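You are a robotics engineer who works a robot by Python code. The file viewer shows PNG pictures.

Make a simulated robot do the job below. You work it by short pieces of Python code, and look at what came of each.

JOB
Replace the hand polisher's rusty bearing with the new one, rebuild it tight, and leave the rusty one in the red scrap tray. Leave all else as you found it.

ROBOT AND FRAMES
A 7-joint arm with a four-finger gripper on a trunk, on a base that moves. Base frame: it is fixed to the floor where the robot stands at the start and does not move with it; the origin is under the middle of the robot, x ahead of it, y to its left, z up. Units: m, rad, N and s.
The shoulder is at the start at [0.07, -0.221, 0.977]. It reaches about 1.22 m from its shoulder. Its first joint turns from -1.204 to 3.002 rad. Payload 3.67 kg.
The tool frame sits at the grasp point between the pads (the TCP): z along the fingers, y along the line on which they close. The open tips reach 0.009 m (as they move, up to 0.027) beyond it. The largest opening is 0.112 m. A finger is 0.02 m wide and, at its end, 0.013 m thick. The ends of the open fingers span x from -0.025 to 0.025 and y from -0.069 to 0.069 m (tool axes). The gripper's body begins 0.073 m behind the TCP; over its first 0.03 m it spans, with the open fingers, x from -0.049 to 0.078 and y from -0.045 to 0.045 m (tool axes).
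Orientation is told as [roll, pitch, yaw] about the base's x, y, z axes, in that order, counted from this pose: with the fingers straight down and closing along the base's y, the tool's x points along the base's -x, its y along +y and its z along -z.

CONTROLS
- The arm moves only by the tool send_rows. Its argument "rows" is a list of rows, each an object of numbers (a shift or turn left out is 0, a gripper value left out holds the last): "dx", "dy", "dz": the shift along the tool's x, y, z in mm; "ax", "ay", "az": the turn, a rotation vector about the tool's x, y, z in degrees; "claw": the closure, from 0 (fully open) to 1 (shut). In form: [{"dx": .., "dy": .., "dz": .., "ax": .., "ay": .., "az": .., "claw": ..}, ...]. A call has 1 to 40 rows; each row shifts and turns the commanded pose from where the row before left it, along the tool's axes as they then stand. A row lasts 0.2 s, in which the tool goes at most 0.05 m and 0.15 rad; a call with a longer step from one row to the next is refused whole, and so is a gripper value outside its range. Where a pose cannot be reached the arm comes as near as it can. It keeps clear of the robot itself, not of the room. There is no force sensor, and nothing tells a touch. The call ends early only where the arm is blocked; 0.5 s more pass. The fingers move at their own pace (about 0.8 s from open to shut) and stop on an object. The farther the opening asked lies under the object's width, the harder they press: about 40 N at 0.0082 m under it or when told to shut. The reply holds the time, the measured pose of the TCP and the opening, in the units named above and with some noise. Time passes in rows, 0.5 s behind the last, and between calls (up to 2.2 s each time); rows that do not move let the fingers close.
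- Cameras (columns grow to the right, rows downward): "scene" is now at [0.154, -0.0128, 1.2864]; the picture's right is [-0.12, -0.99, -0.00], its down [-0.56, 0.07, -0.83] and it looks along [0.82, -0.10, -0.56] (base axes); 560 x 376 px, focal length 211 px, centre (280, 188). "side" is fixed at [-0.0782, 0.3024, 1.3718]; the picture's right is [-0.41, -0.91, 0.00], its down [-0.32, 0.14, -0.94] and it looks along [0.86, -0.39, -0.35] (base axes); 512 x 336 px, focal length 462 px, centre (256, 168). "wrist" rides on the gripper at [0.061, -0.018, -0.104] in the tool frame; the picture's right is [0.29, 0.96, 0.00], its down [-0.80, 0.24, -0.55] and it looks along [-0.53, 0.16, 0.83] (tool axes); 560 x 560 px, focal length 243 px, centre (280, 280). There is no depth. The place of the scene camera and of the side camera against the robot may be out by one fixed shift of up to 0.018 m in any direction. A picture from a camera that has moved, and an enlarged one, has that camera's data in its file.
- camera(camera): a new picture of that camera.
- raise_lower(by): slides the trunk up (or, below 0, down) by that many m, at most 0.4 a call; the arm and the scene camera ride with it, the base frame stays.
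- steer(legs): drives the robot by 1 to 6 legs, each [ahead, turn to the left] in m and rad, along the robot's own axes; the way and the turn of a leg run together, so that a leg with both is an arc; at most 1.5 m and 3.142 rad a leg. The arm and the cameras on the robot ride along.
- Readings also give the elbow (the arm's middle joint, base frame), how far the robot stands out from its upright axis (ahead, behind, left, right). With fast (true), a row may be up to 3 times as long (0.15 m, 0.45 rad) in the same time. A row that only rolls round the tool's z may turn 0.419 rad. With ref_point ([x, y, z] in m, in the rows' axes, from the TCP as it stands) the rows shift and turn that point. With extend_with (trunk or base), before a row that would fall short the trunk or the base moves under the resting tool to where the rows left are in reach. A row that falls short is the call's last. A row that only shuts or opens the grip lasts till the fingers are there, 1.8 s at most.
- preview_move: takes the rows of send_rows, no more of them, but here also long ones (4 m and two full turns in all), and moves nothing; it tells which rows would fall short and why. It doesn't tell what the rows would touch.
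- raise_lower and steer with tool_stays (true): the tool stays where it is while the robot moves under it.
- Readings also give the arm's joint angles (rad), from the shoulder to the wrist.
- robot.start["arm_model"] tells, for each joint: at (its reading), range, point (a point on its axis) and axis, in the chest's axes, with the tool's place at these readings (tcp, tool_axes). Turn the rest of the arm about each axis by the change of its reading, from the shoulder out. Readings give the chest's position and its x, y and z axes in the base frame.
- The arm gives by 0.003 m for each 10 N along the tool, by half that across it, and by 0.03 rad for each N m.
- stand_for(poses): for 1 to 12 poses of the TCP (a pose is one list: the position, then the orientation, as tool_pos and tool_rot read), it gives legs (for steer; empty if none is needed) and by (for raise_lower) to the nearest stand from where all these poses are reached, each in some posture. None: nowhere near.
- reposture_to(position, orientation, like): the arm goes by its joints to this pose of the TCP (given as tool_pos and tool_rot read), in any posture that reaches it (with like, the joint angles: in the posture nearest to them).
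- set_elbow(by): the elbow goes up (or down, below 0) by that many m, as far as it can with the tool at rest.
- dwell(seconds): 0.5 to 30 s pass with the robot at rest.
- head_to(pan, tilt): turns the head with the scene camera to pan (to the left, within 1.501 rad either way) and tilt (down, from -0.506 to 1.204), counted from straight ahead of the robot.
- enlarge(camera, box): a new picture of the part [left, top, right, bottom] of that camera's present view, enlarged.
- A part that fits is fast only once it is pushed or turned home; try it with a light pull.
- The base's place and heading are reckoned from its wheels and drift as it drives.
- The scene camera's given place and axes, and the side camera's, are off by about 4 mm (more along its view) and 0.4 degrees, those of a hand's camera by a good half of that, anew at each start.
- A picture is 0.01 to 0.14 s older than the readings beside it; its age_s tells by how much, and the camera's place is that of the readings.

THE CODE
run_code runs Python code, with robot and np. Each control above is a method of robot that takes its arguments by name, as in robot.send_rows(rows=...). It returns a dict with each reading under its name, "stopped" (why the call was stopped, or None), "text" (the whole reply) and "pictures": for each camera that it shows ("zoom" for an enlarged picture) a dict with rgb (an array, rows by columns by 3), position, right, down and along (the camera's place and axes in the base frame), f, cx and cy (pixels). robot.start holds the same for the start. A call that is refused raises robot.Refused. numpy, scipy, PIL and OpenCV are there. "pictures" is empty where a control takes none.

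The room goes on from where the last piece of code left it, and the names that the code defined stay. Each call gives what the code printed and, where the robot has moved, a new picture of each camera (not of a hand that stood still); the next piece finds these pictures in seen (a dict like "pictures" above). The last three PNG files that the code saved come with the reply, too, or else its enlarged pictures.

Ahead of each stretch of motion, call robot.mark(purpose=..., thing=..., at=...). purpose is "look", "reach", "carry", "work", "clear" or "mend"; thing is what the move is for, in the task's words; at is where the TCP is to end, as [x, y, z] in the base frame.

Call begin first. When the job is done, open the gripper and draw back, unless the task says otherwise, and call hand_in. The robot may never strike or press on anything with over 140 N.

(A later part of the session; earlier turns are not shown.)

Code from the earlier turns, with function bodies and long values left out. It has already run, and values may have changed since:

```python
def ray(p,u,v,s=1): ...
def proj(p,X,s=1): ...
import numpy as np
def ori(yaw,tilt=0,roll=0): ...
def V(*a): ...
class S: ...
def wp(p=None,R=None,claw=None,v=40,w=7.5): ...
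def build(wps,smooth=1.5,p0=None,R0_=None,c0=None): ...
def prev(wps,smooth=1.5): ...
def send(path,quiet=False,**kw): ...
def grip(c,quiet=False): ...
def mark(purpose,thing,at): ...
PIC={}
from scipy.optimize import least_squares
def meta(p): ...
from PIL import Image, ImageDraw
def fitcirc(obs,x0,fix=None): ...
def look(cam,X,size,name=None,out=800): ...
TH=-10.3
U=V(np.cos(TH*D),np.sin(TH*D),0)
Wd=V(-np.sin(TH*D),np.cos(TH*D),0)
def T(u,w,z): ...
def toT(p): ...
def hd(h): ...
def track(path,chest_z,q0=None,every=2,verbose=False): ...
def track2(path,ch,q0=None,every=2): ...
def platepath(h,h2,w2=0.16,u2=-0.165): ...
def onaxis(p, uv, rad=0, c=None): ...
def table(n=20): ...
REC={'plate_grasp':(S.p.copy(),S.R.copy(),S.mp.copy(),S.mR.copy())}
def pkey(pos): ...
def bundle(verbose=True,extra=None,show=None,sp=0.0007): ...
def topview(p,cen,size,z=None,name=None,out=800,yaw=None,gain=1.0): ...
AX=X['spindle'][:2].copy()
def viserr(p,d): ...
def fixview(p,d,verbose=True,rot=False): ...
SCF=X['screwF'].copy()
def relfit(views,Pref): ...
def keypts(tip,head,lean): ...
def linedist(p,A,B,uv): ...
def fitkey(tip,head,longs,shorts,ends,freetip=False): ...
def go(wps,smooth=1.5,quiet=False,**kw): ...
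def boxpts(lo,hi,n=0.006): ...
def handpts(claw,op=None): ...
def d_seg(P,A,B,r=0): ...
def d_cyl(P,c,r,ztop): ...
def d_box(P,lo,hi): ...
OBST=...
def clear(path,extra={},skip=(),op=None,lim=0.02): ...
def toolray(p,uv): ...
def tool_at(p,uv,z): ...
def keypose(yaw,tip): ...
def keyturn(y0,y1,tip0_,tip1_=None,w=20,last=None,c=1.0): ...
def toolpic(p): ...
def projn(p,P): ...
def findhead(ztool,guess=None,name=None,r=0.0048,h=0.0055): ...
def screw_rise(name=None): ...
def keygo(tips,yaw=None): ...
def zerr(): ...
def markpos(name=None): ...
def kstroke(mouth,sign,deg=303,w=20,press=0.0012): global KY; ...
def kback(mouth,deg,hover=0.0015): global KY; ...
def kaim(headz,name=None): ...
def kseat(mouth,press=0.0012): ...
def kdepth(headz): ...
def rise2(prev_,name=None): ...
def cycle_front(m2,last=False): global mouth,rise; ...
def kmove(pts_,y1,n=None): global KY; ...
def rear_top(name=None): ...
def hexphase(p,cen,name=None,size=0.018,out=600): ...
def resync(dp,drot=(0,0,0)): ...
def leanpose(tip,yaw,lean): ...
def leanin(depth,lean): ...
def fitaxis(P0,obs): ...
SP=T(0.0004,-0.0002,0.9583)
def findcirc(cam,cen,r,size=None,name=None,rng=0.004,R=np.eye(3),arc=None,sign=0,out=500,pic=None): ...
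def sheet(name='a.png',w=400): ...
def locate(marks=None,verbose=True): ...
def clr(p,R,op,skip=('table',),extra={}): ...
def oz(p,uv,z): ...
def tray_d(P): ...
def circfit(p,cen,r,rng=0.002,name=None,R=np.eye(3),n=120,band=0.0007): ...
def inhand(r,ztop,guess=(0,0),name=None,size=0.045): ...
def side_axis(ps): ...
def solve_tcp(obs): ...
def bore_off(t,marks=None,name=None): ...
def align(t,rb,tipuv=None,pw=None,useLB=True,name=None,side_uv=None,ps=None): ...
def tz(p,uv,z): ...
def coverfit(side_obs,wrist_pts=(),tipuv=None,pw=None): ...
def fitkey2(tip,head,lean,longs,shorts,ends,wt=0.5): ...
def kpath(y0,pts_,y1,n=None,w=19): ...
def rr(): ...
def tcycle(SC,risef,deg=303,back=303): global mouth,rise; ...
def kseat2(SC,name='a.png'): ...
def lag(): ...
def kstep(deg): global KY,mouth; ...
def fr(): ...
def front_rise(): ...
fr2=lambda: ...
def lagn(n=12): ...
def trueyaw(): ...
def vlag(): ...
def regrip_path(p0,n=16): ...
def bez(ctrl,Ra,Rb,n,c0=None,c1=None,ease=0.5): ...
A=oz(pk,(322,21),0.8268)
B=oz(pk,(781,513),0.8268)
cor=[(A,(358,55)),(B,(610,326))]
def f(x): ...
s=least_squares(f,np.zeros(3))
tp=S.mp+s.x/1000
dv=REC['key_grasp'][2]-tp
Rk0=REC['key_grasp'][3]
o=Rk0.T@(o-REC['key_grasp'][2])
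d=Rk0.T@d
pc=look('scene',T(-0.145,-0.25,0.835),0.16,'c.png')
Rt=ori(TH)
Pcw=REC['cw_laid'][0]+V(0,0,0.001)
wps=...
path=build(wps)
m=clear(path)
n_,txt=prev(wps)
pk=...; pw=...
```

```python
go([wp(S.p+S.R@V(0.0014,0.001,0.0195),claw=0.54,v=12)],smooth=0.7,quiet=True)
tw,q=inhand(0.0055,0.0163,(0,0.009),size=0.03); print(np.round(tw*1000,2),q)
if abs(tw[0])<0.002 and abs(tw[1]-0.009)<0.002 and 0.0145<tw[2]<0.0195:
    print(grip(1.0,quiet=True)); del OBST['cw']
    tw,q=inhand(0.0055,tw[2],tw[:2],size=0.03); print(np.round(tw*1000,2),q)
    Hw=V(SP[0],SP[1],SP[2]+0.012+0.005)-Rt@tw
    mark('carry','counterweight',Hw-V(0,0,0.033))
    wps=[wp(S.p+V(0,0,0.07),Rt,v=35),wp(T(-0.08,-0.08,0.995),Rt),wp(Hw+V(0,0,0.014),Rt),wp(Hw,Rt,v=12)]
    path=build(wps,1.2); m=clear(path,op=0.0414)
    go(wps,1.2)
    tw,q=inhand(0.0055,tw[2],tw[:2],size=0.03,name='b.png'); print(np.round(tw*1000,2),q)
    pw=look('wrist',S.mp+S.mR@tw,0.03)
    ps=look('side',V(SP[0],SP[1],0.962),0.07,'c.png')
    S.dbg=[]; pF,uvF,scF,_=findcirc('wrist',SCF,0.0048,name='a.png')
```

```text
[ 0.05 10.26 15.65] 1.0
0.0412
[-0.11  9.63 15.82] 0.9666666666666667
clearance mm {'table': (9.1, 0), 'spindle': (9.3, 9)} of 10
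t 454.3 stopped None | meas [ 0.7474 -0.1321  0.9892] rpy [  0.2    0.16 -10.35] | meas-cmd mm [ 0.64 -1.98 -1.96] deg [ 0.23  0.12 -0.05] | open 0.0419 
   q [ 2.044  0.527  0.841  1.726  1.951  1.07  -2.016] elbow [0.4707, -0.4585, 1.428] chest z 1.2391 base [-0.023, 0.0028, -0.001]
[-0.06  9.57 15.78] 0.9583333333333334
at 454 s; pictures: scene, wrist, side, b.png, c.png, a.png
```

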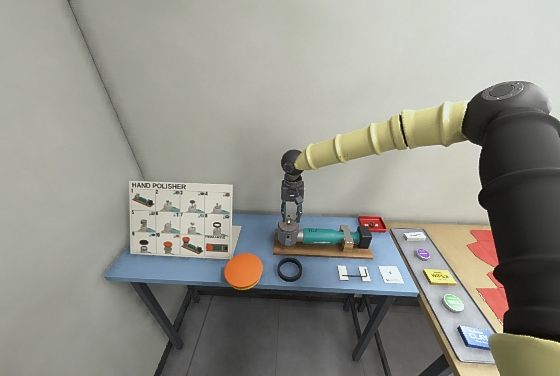

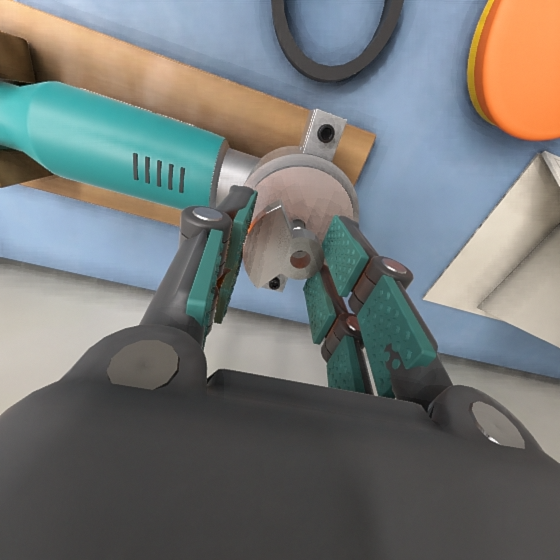

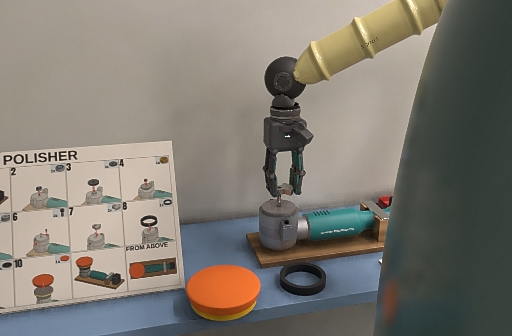

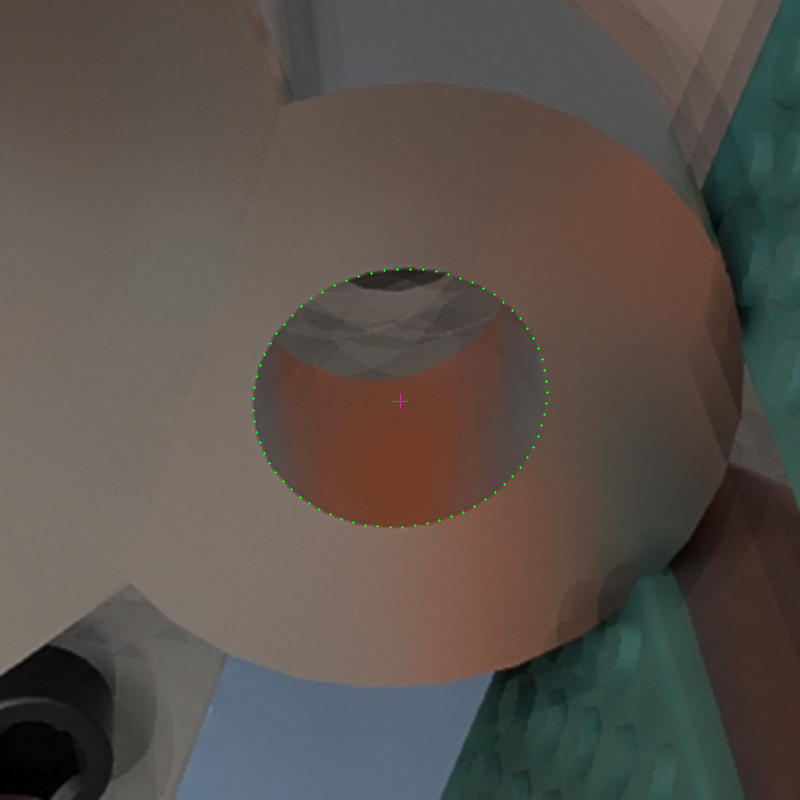

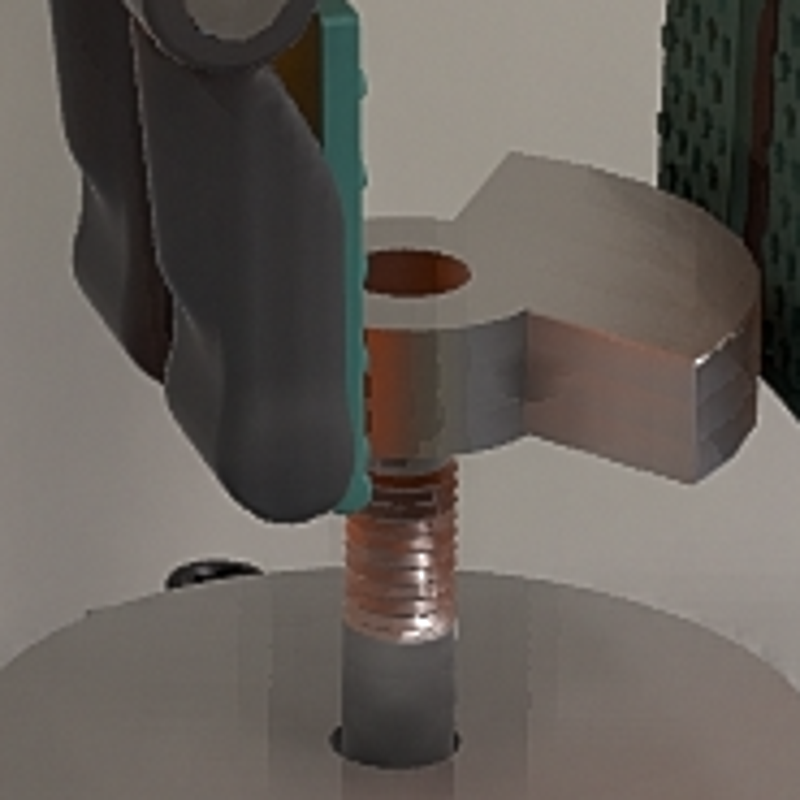

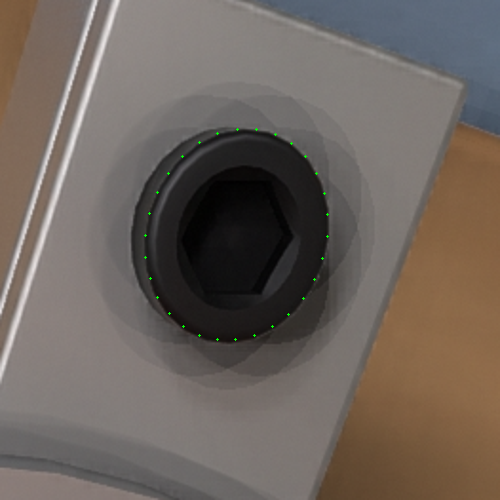

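```python
a_=oz(pF,(293,235),SCF[2]-0.0005); b_=oz(pF,(182,245),SCF[2]-0.0005); print('front socket heading mod 60',np.degrees(np.arctan2(*(a_-b_)[1::-1]))%60)
def align2(t,side,wpts,tipuv=None,pw=None):
    b0=S.mp+S.mR@t; ps,suv=side
    th=np.linspace(0,2*np.pi,721); C=SP+0.004*np.stack([np.cos(th),np.sin(th),0*th],1)
    def f(x):
        r=list((proj(ps,b0+x)-np.array(suv))*((b0-ps['position'])@ps['along'])/ps['f']/0.00015)
        for p,uv,P_ in wpts: r+=list((proj(p,P_-x)-uv)*((P_-p['position'])@p['along'])/p['f']/0.0004)
        if tipuv is not None:
            U_=projn(pw,C-x); c_=proj(pw,SP-x); k=((SP-pw['position'])@pw['along'])/pw['f']
            for w in tipuv:
                i=np.argmin(((U_-w)**2).sum(1)); n=U_[i]-c_; n/=np.linalg.norm(n); r.append((np.array(w)-U_[i])@n*k/0.0002)
        return np.array(r+list(x/0.003))
    s=least_squares(f,np.zeros(3),x_scale=0.001,loss='soft_l1',jac='3-point')
    off=b0+s.x-SP; print('res',np.round(s.fun[:-3],1),'true-cmd',np.round((S.mp+s.x-S.p)*1000,2),'bore-axis mm',np.round(off*1000,2)); return off
c_=proj(pw,S.mp+S.mR@tw)
off=align2(tw,(ps,(408,272)),[(pF,uvF,SCF)],[np.array(a)+c_-V(400,401) for a in [(350,282),(395,291),(445,274)]],pw)
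if np.abs(off[:2]).max()<0.0025:
    d=-off*V(1,1,0)*0.85; dz=off[2]-0.012
    go([wp(S.p+d+V(0,0,-max(dz-0.0005,0)),v=1.5)],smooth=0.5,quiet=True)
    pw=look('wrist',S.mp+S.mR@tw,0.03,'b.png'); ps=look('side',V(SP[0],SP[1],0.962),0.07,'c.png'); pF,uvF,scF,_=findcirc('wrist',SCF,0.0048)
    print(proj(pw,S.mp+S.mR@tw))
```

```text
front socket heading mod 60 40.67965082514648
res [ 0.   0.1 -0.7  0.1  0.2  0.2 -0.4] true-cmd [ 1.09 -0.91 -1.84] bore-axis mm [ 1.01 -0.9  15.24]
[400.1077 401.3117]
at 455 s; pictures: scene, wrist, side, b.png, c.png
```

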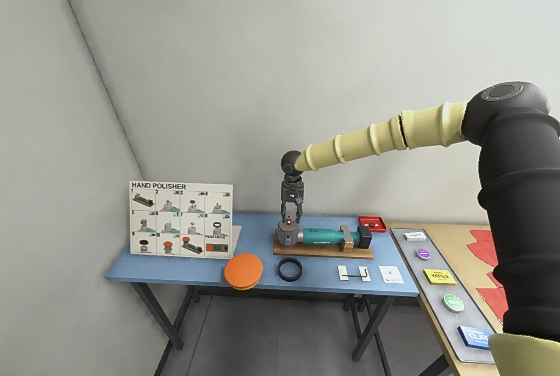

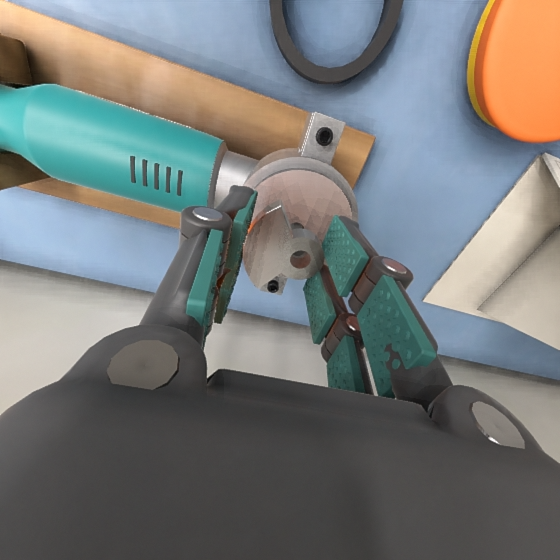

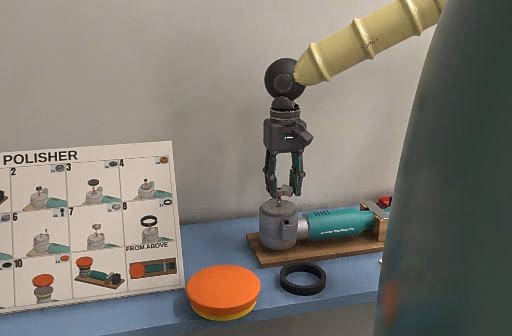

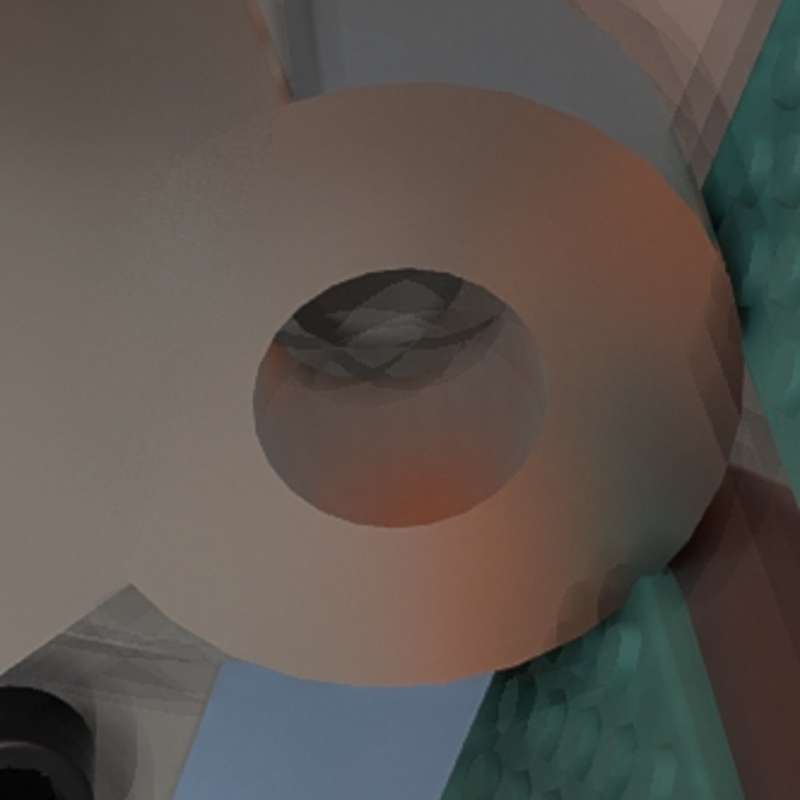

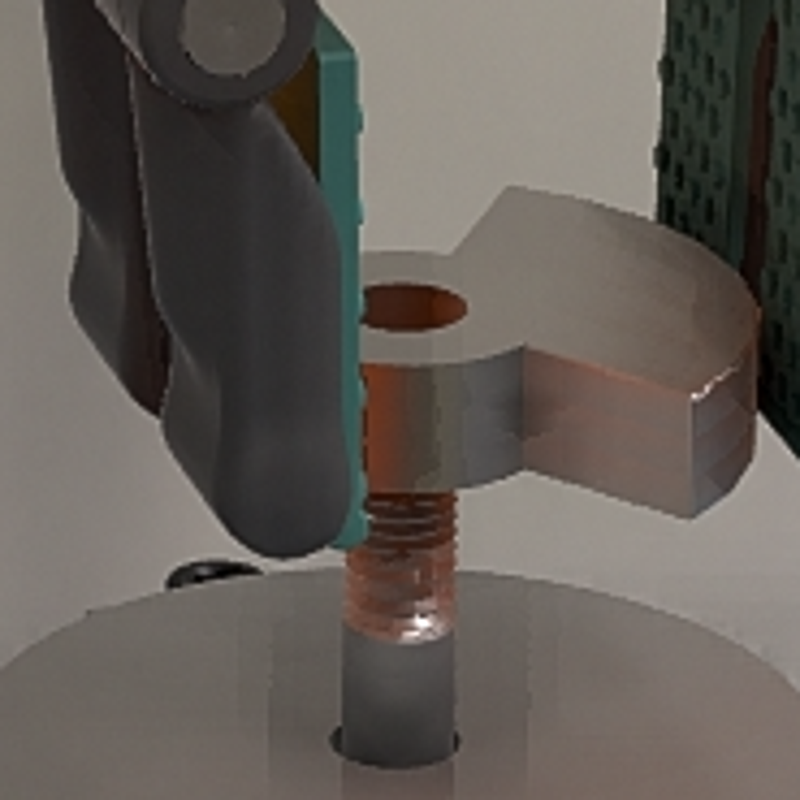

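```python
off=align2(tw,(ps,(405,307)),[(pF,uvF,SCF)],[(297,320),(330,343),(375,349),(420,337),(450,308),(462,280)],pw)
d=-off*V(1,1,0)*0.85
if np.abs(off[:2]).max()<0.0018:
    go([wp(S.p+d+V(0,0,-0.0007),v=1.2),wp(S.p+d+V(0,0,-0.008),v=3)],smooth=0.5)
    pw=look('wrist',S.mp+S.mR@tw,0.03,'b.png'); ps=look('side',V(SP[0],SP[1],0.962),0.07,'c.png')
```

```text
res [-0.1  0.  -0.6  0.1 -0.2  0.1  0.1  0.4 -0.2 -0.7] true-cmd [ 0.42 -0.61 -1.63] bore-axis mm [-0.52  0.16 12.71]
t 456.3 stopped None | meas [ 0.7475 -0.1302  0.9798] rpy [  0.11   0.24 -10.35] | meas-cmd mm [ 1.08 -0.66 -0.63] deg [ 0.15  0.22 -0.05] | open 0.0419 
   q [ 2.032  0.522  0.838  1.724  1.943  1.059 -2.007] elbow [0.4751, -0.4586, 1.4244] chest z 1.2392 base [-0.023, 0.0028, -0.001]
at 456 s; pictures: scene, wrist, side, b.png, c.png
```

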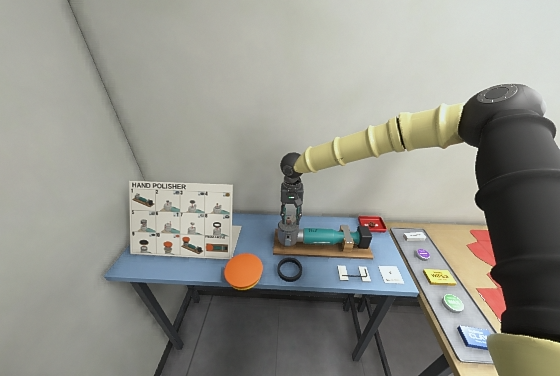

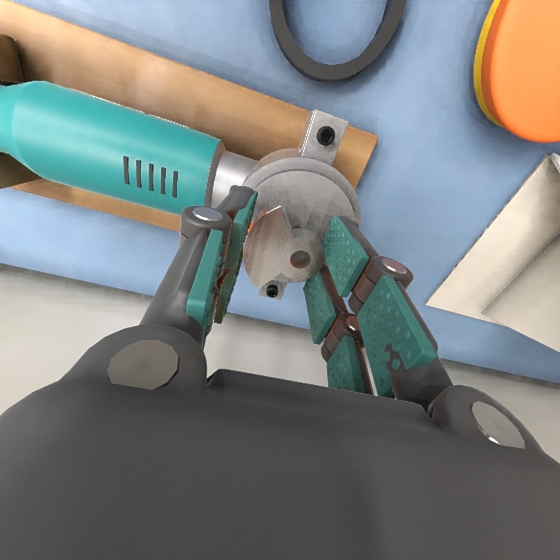

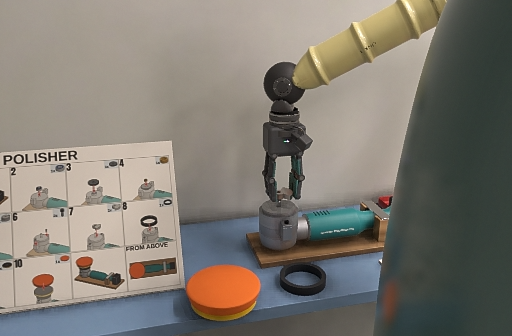

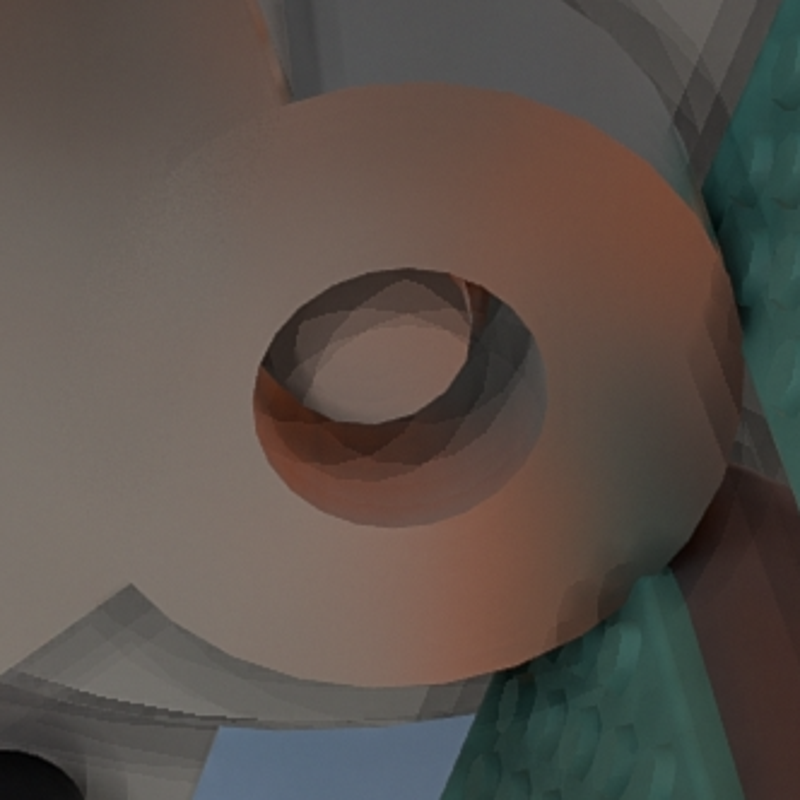

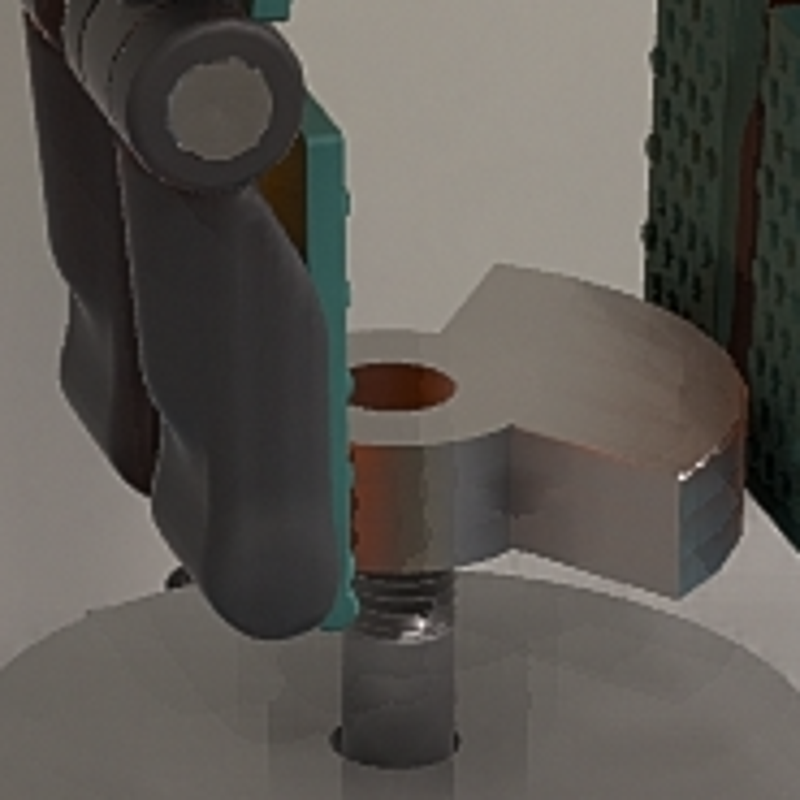

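```python
zhome=S.p[2]-0.0215; p1=S.p-Wd*0.0006
mark('work','counterweight',V(p1[0],p1[1],zhome))
go([wp(p1+V(0,0,-0.005),v=5),wp(V(p1[0],p1[1],zhome+0.004),v=10),wp(V(p1[0],p1[1],zhome-0.0025),v=4),wp(V(p1[0],p1[1],zhome-0.0005),v=4)],smooth=0.7)
mark('clear','counterweight',V(p1[0],p1[1],1.0)); grip(0.5,quiet=True)
ps=look('side',V(SP[0],SP[1],0.94),0.11,'a.png')
OBST['cw']=lambda P:d_cyl(P,AX,0.031,0.942)
Pr=REC['ring_laid'][0]+V(0,0,0.003)
wps=[wp(V(S.p[0],S.p[1],0.995),Rt,0.45),wp(T(-0.07,-0.01,0.995),Rt,0.25),wp(Pr+V(0,0,0.08),Rt,0.03),wp(Pr+V(0,0,0.022),Rt,0.03,v=28)]
path=build(wps,1.2); m=clear(path)
if m>0.002:
    mark('reach','black ring',Pr); go(wps,1.2)
    pw=look('wrist',V(Pr[0],Pr[1],0.835),0.14,'b.png'); ps=look('side',V(Pr[0],Pr[1],0.84),0.15,'c.png')
```

```text
t 457.8 stopped None | meas [ 0.7473 -0.1303  0.9569] rpy [  0.25   0.11 -10.23] | meas-cmd mm [ 1.06 -0.22 -1.45] deg [0.27 0.06 0.07] | open 0.0411 
   q [ 2.005  0.517  0.827  1.721  1.922  1.035 -2.   ] elbow [0.4821, -0.4575, 1.4142] chest z 1.2392 base [-0.023, 0.0028, -0.001]
clearance mm {'head': (10.9, 0), 'spindle': (14.8, 0), 'lugs': (19.7, 0), 'ring': (14.7, 8), 'cw': (-1.1, 0)} of 9
at 458 s; pictures: scene, wrist, side, a.png
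```

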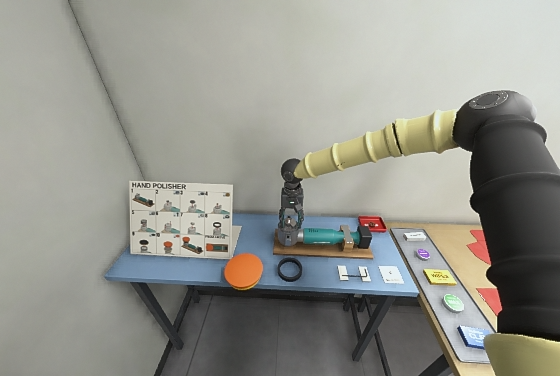

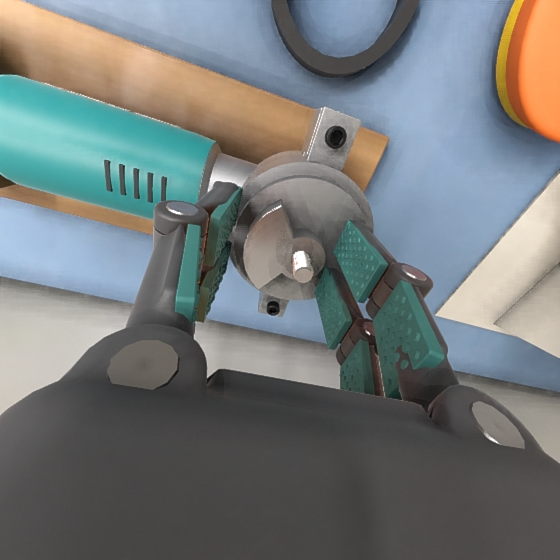

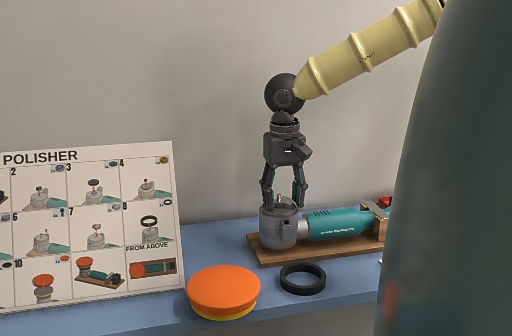

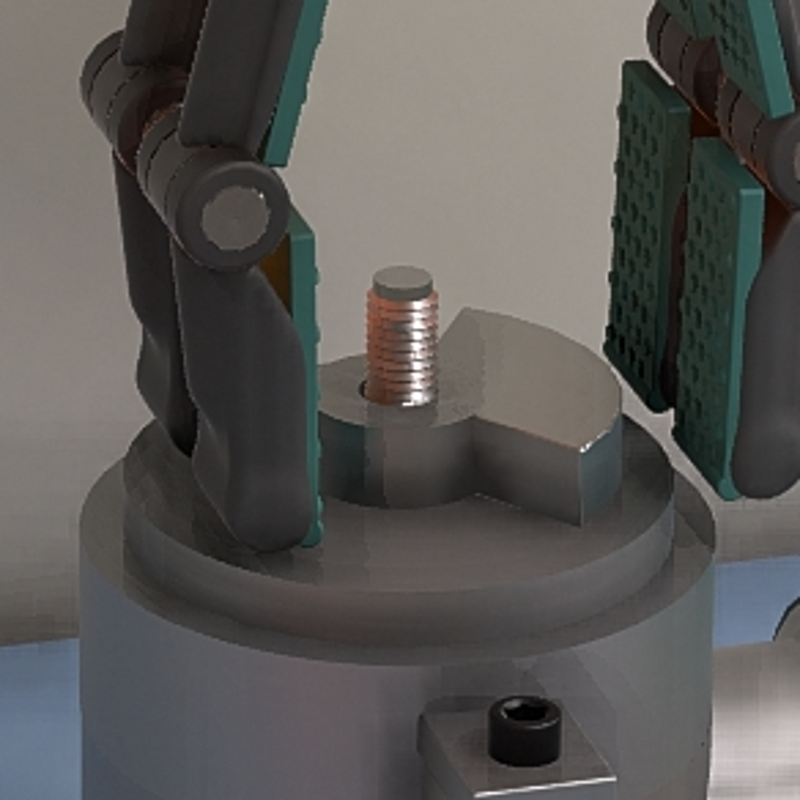

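```python
m=clear(path,skip=('cw',))
mark('reach','black ring',Pr); go(wps,1.2)
pw=look('wrist',V(Pr[0],Pr[1],0.835),0.14,'b.png'); ps=look('side',V(Pr[0],Pr[1],0.84),0.15,'c.png')
pk=PIC['ring_on']; pk=pk if isinstance(pk,dict) else pk[0]; Image.fromarray(np.asarray(pk['rgb']).astype(np.uint8)).save('a.png'); print(pk['cam'])
```

```text
clearance mm {'head': (10.9, 0), 'spindle': (14.8, 0), 'lugs': (19.7, 0), 'ring': (14.7, 8)} of 9
t 460.6 stopped None | meas [ 0.6122 -0.1052  0.8625] rpy [  0.09   0.17 -10.31] | meas-cmd mm [ 1.48  0.41 -0.98] deg [ 0.12  0.15 -0.01] | open 0.1086 
   q [ 1.977  0.49   0.716  2.011  1.672  0.845 -1.639] elbow [0.4915, -0.4446, 1.4] chest z 1.2391 base [-0.023, 0.0028, -0.001]
wrist
at 461 s; pictures: scene, wrist, side, b.png, c.png, a.png
```

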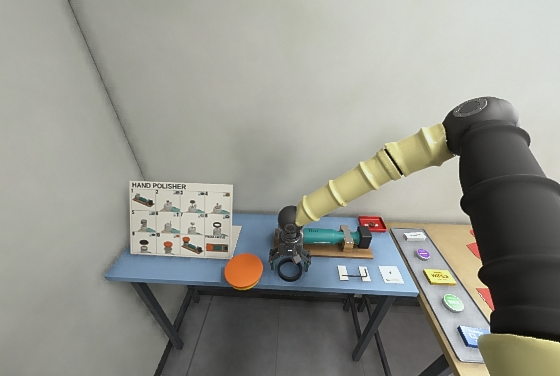

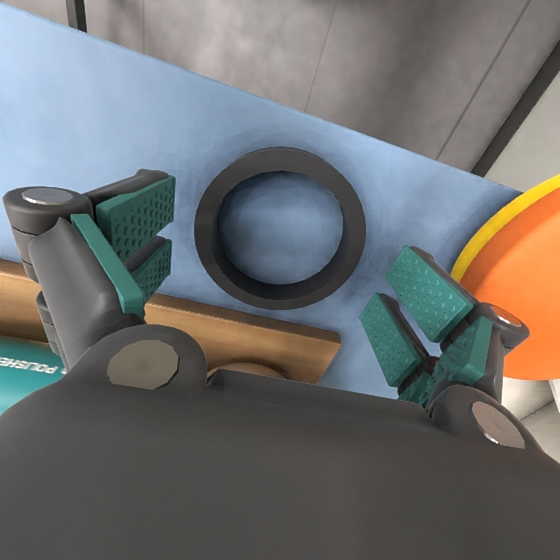

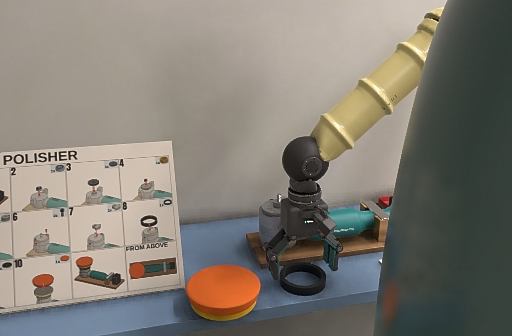

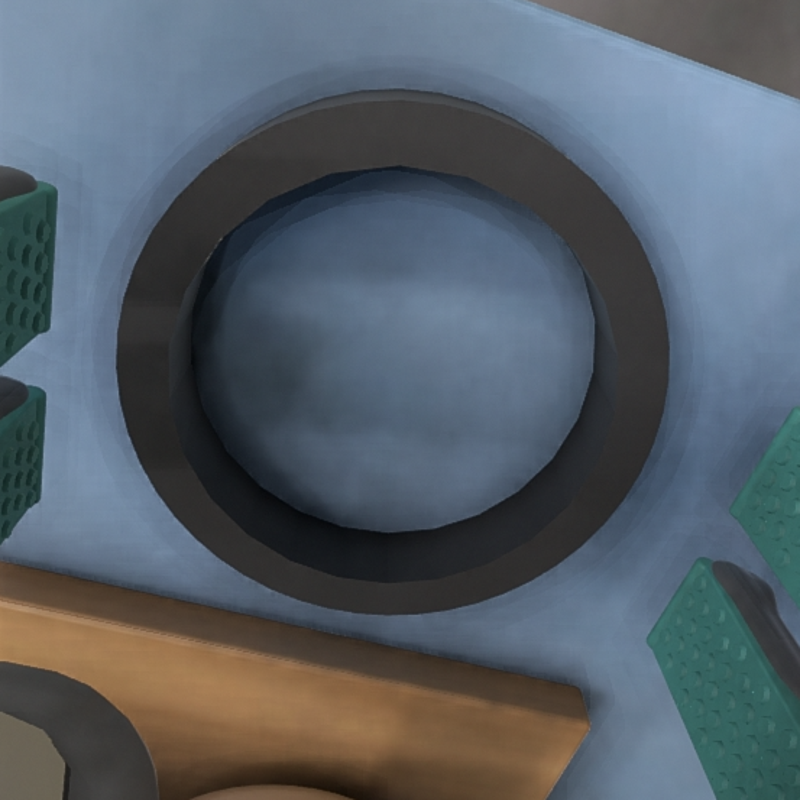

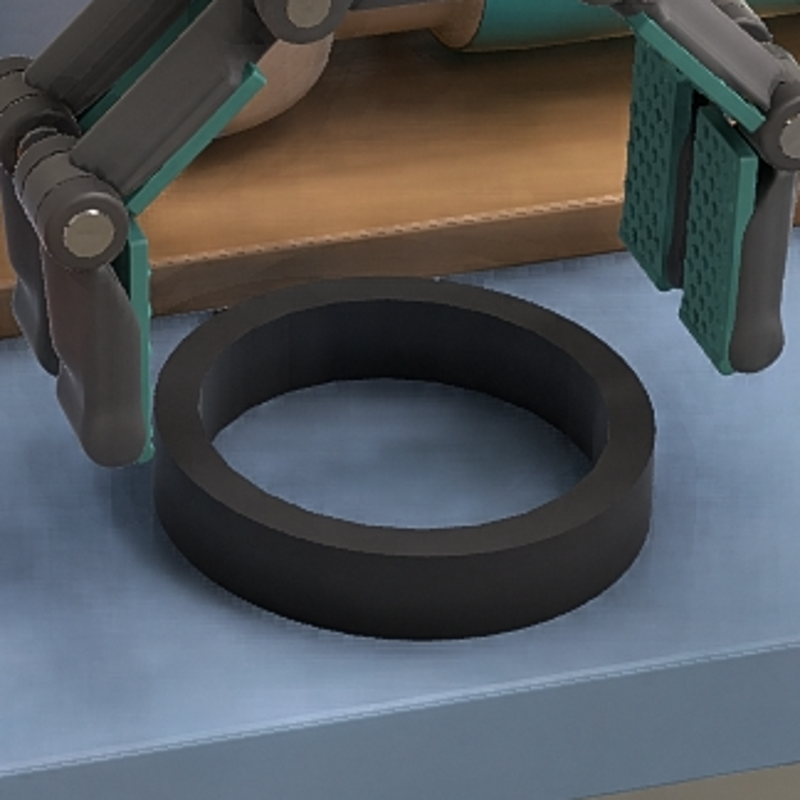

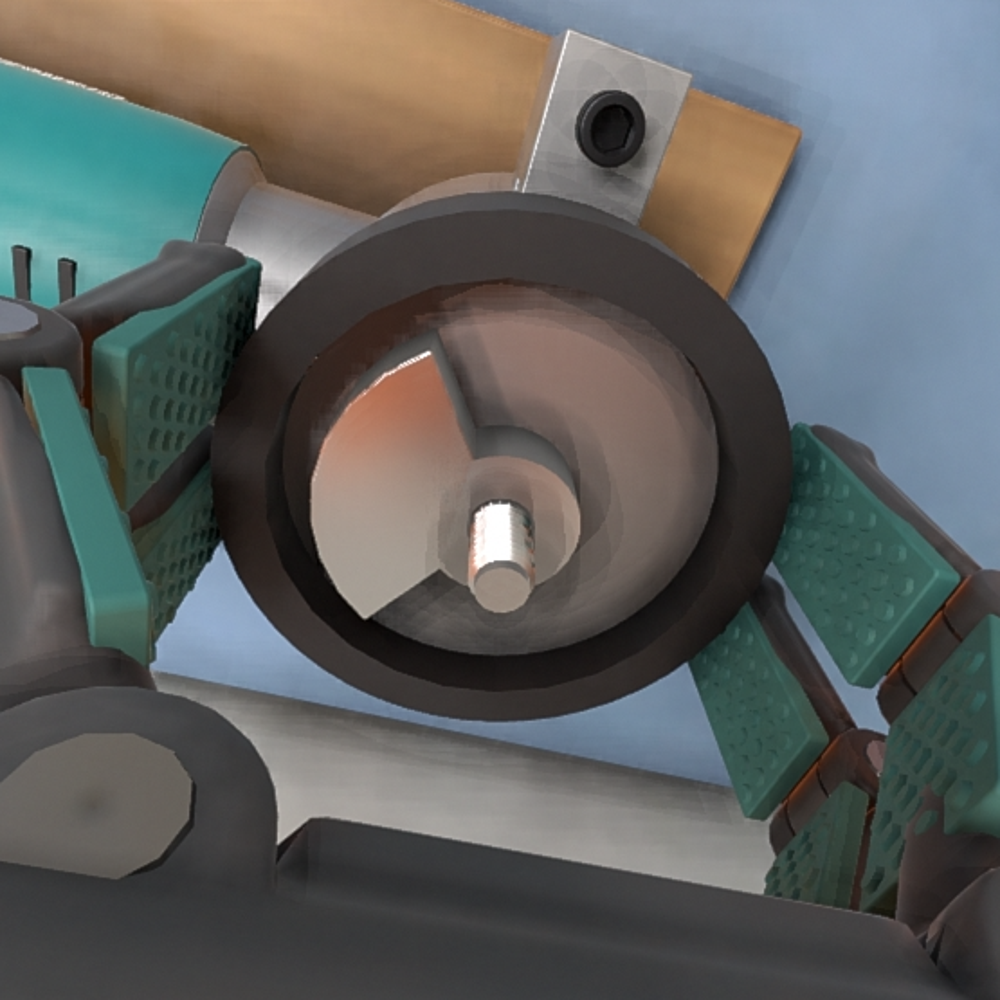

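```python
so=[(153,420),(200,318),(290,283),(380,276),(500,290),(600,340),(655,425),(600,505),(500,547),(400,556),(280,535),(190,480)]
si=[(198,410),(250,330),(380,299),(500,315),(580,360),(610,420),(560,495),(420,529),(300,510),(220,455)]
wo=[(117,365),(150,245),(250,147),(400,101),(560,160),(640,255),(669,365),(635,485),(540,573),(390,615),(240,570),(150,480)]
wi=[(168,375),(215,245),(300,187),(400,166),(520,200),(590,280),(614,375),(570,495),(480,562),(390,582),(270,545),(200,475)]
for nm,a,b,r0 in (('outer',so,wo,0.0475),('inner',si,wi,0.038)):
    xs,es=fitcirc([(ps,a,1)],[Pr[0],Pr[1],0.839,r0],{2:0.839}); print(nm,'side',xs,es)
    xw,ew=fitcirc([(pw,b,1)],[Pr[0],Pr[1],0.839,r0],{3:xs[3]}); print(nm,'wrist',xw,ew,'in tool',np.round(S.mR.T@(xw[:3]-S.mp)*1000,2))
    if nm=='outer': RO=xs[3]; tr=S.mR.T@(xw[:3]-S.mp)
    else: RI=xs[3]
pc_=look('side',V(SP[0],SP[1],0.93),0.11,'a.png')
print(circfit(pc_,V(SP[0],SP[1],0.9296),0.0378,band=0.001,name='a.png'))
```

```text
outer side [ 0.61   -0.105   0.839   0.0469] 0.38167614304133635
outer wrist [ 0.6119 -0.1067  0.8365  0.0469] 0.3626152341864618 in tool [-0.06 -1.58 26.01]
inner side [ 0.6094 -0.1055  0.839   0.0385] 0.22570464362629014
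inner wrist [ 0.6115 -0.107   0.8358  0.0385] 0.27708586344770475 in tool [ 0.24 -1.95 26.77]
(array([ 0.7482, -0.1205,  0.9296]), np.float64(0.03826893283347859), 0.30833333333333335)
at 461 s; pictures: a.png
```

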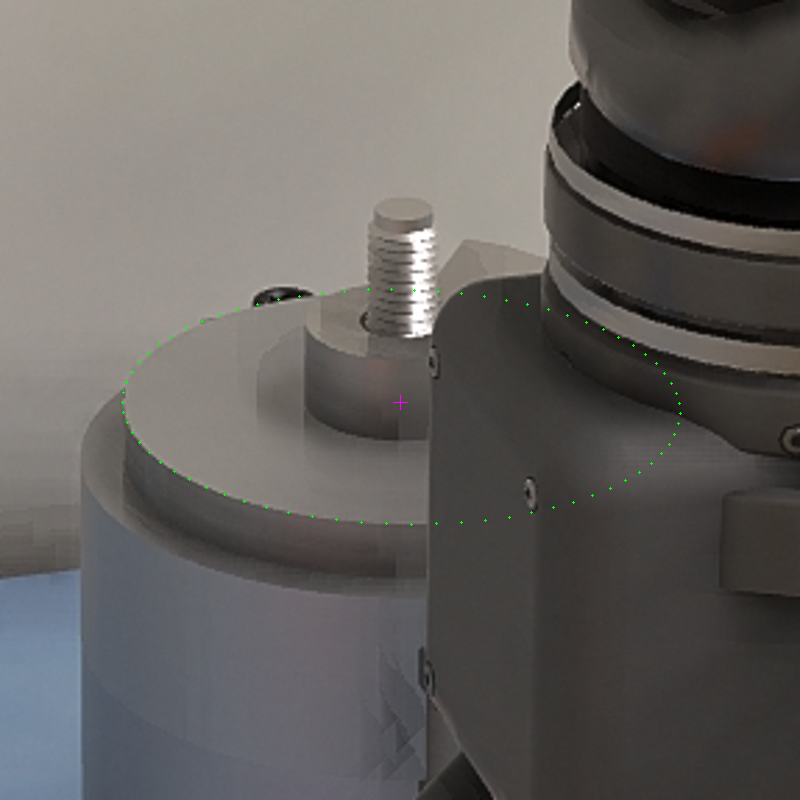

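```python
go([wp(S.p+S.R@V(0.0001,-0.0017,0.0225),claw=0.06,v=14)],smooth=0.7,quiet=True)
grip(1.0); del OBST['ring']
def ring_inhand(name=None):
    z=0.0035; g=V(0,0,z)
    for it in range(2):
        cen=S.mp+S.mR@g; p=look('wrist',cen,0.125)
        c2,r2,q=circfit(p,cen,RO,band=0.002 if it==0 else 0.0008,name=name)
        c3=p['position']+(c2-p['position'])*RO/r2; g=S.mR.T@(c3-S.mp)
    return g,q
tr,q=ring_inhand('a.png'); print(np.round(tr*1000,2),q)
Hr=V(SP[0],SP[1],0.9296+0.0185+0.005)-Rt@V(tr[0],tr[1],0.0035)
mark('carry','black ring',Hr-V(0,0,0.012))
wps=[wp(S.p+V(0,0,0.08),Rt,v=35),wp(T(-0.11,-0.005,0.995),Rt),wp(V(Hr[0],Hr[1],0.998),Rt),wp(Hr+V(0,0,0.012),Rt,v=22),wp(Hr,Rt,v=10)]
path=build(wps,1.2); m=clear(path,op=0.0926)
rp=lambda p:np.array([p+V(r*np.cos(a),r*np.sin(a),-0.022) for r in (RI,RO) for a in np.linspace(0,6.28,60)])
print({k:round(float(min(f(rp(p)).min() for p,R,c_ in path[1:-2]))*1000,1) for k,f in OBST.items() if k in('head','spindle','lugs','cw','plate','board')}); print([np.round(toT(a[0]),3) for a in path])
```

```text
t 462.7 stopped None | meas [ 0.6123 -0.106   0.8406] rpy [  0.1   -0.11 -10.24] | meas-cmd mm [ 1.98  1.26 -0.37] deg [ 0.08 -0.13  0.06] | open 0.0925 
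   q [ 1.95   0.482  0.698  2.004  1.628  0.817 -1.614] elbow [0.4975, -0.4403, 1.386] chest z 1.2391 base [-0.023, 0.0028, -0.001]
[0.66 0.15 3.46] 0.8
clearance mm {'table': (10.8, 0), 'head': (9.5, 10), 'cw': (15.1, 10)} of 11
{'board': 40.3, 'head': 21.2, 'spindle': 16.9, 'lugs': 17.1, 'plate': 58.8, 'cw': 11.2}
[array([-0.138, -0.012,  0.855]), array([-0.138, -0.012,  0.889]), array([-0.135, -0.011,  0.923]), array([-0.123, -0.008,  0.96 ]), array([-0.105, -0.005,  0.99 ]), array([-0.07 , -0.003,  0.996]), array([-0.03 , -0.002,  0.997]), array([-0.002, -0.   ,  0.992]), array([ 0.001, -0.   ,  0.973]), array([ 0.001, -0.   ,  0.961]), array([ 0.001, -0.   ,  0.957])]
at 463 s; pictures: scene, wrist, side, a.png
```

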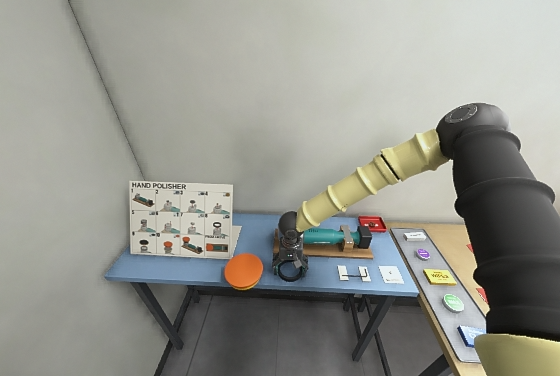

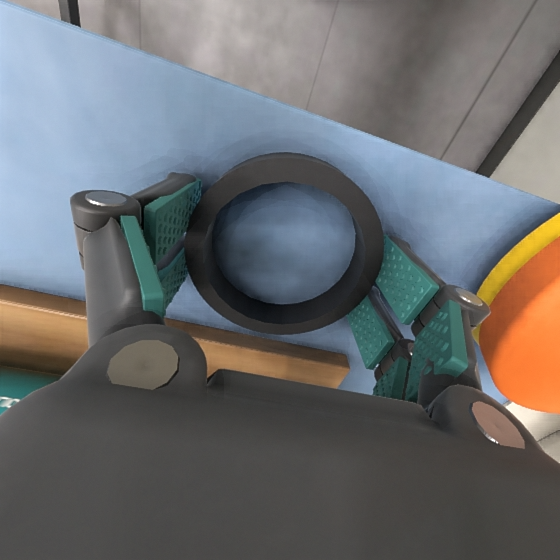

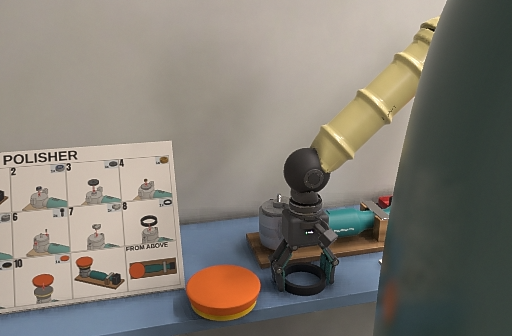

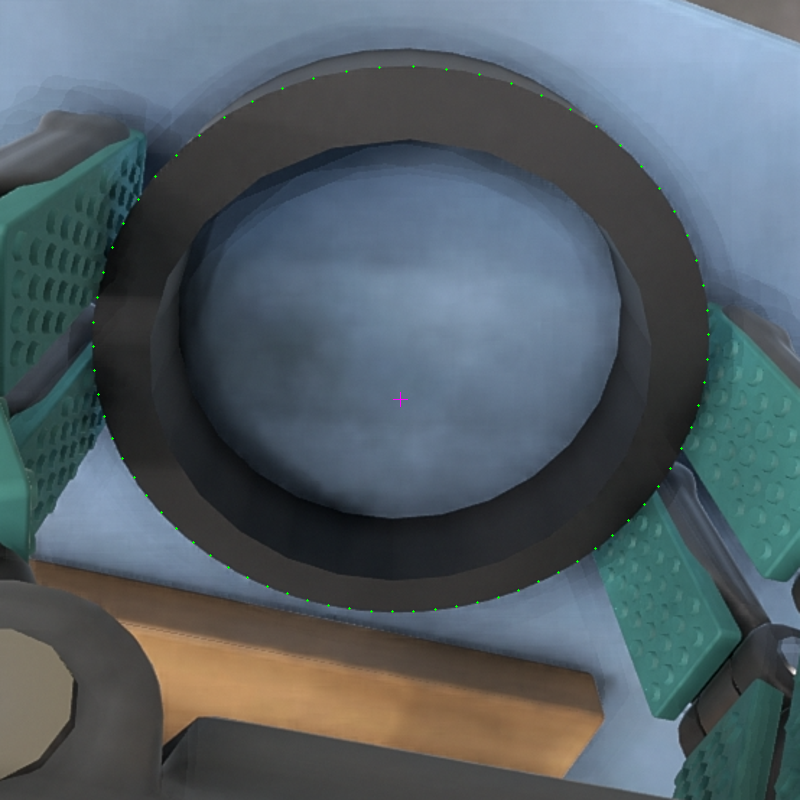

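```python
go(wps,1.2)
tr,q=ring_inhand('a.png'); print(np.round(tr*1000,2),q)
S.dbg=[]; tp=locate([(SCF,0.0048),(SP,0.004)]); sheet('b.png')
print('ring-axis',np.round((tp+S.mR@tr-SP)*1000,2),'top z',(tp+S.mR@tr)[2])
ps=look('side',V(SP[0],SP[1],0.94),0.13,'c.png')
print(circfit(ps,tp+S.mR@tr,RO,band=0.0015,name='c.png')[0]-SP)
```

```text
t 465.3 stopped None | meas [ 0.7494 -0.1208  0.9563] rpy [  0.14  -0.28 -10.18] | meas-cmd mm [ 0.14  0.16 -0.29] deg [ 0.09 -0.3   0.12] | open 0.0925 
   q [ 2.005  0.499  0.826  1.716  1.925  1.026 -1.991] elbow [0.4868, -0.4455, 1.4147] chest z 1.2388 base [-0.023, 0.0028, -0.001]
[0.6  0.15 3.43] 0.7333333333333333
scores [(np.float64(0.25), np.float64(0.0)), (np.float64(0.21), np.float64(-0.05))] res mm [-0.14 -0.02  0.13  0.01] true-cmd [-0.07 -0.06 -0.88]
ring-axis [ 0.01 -0.07 -6.01] top z 0.9522920924392199
[ 0.0011 -0.001  -0.006 ]
at 465 s; pictures: scene, wrist, side, a.png, b.png, c.png
```

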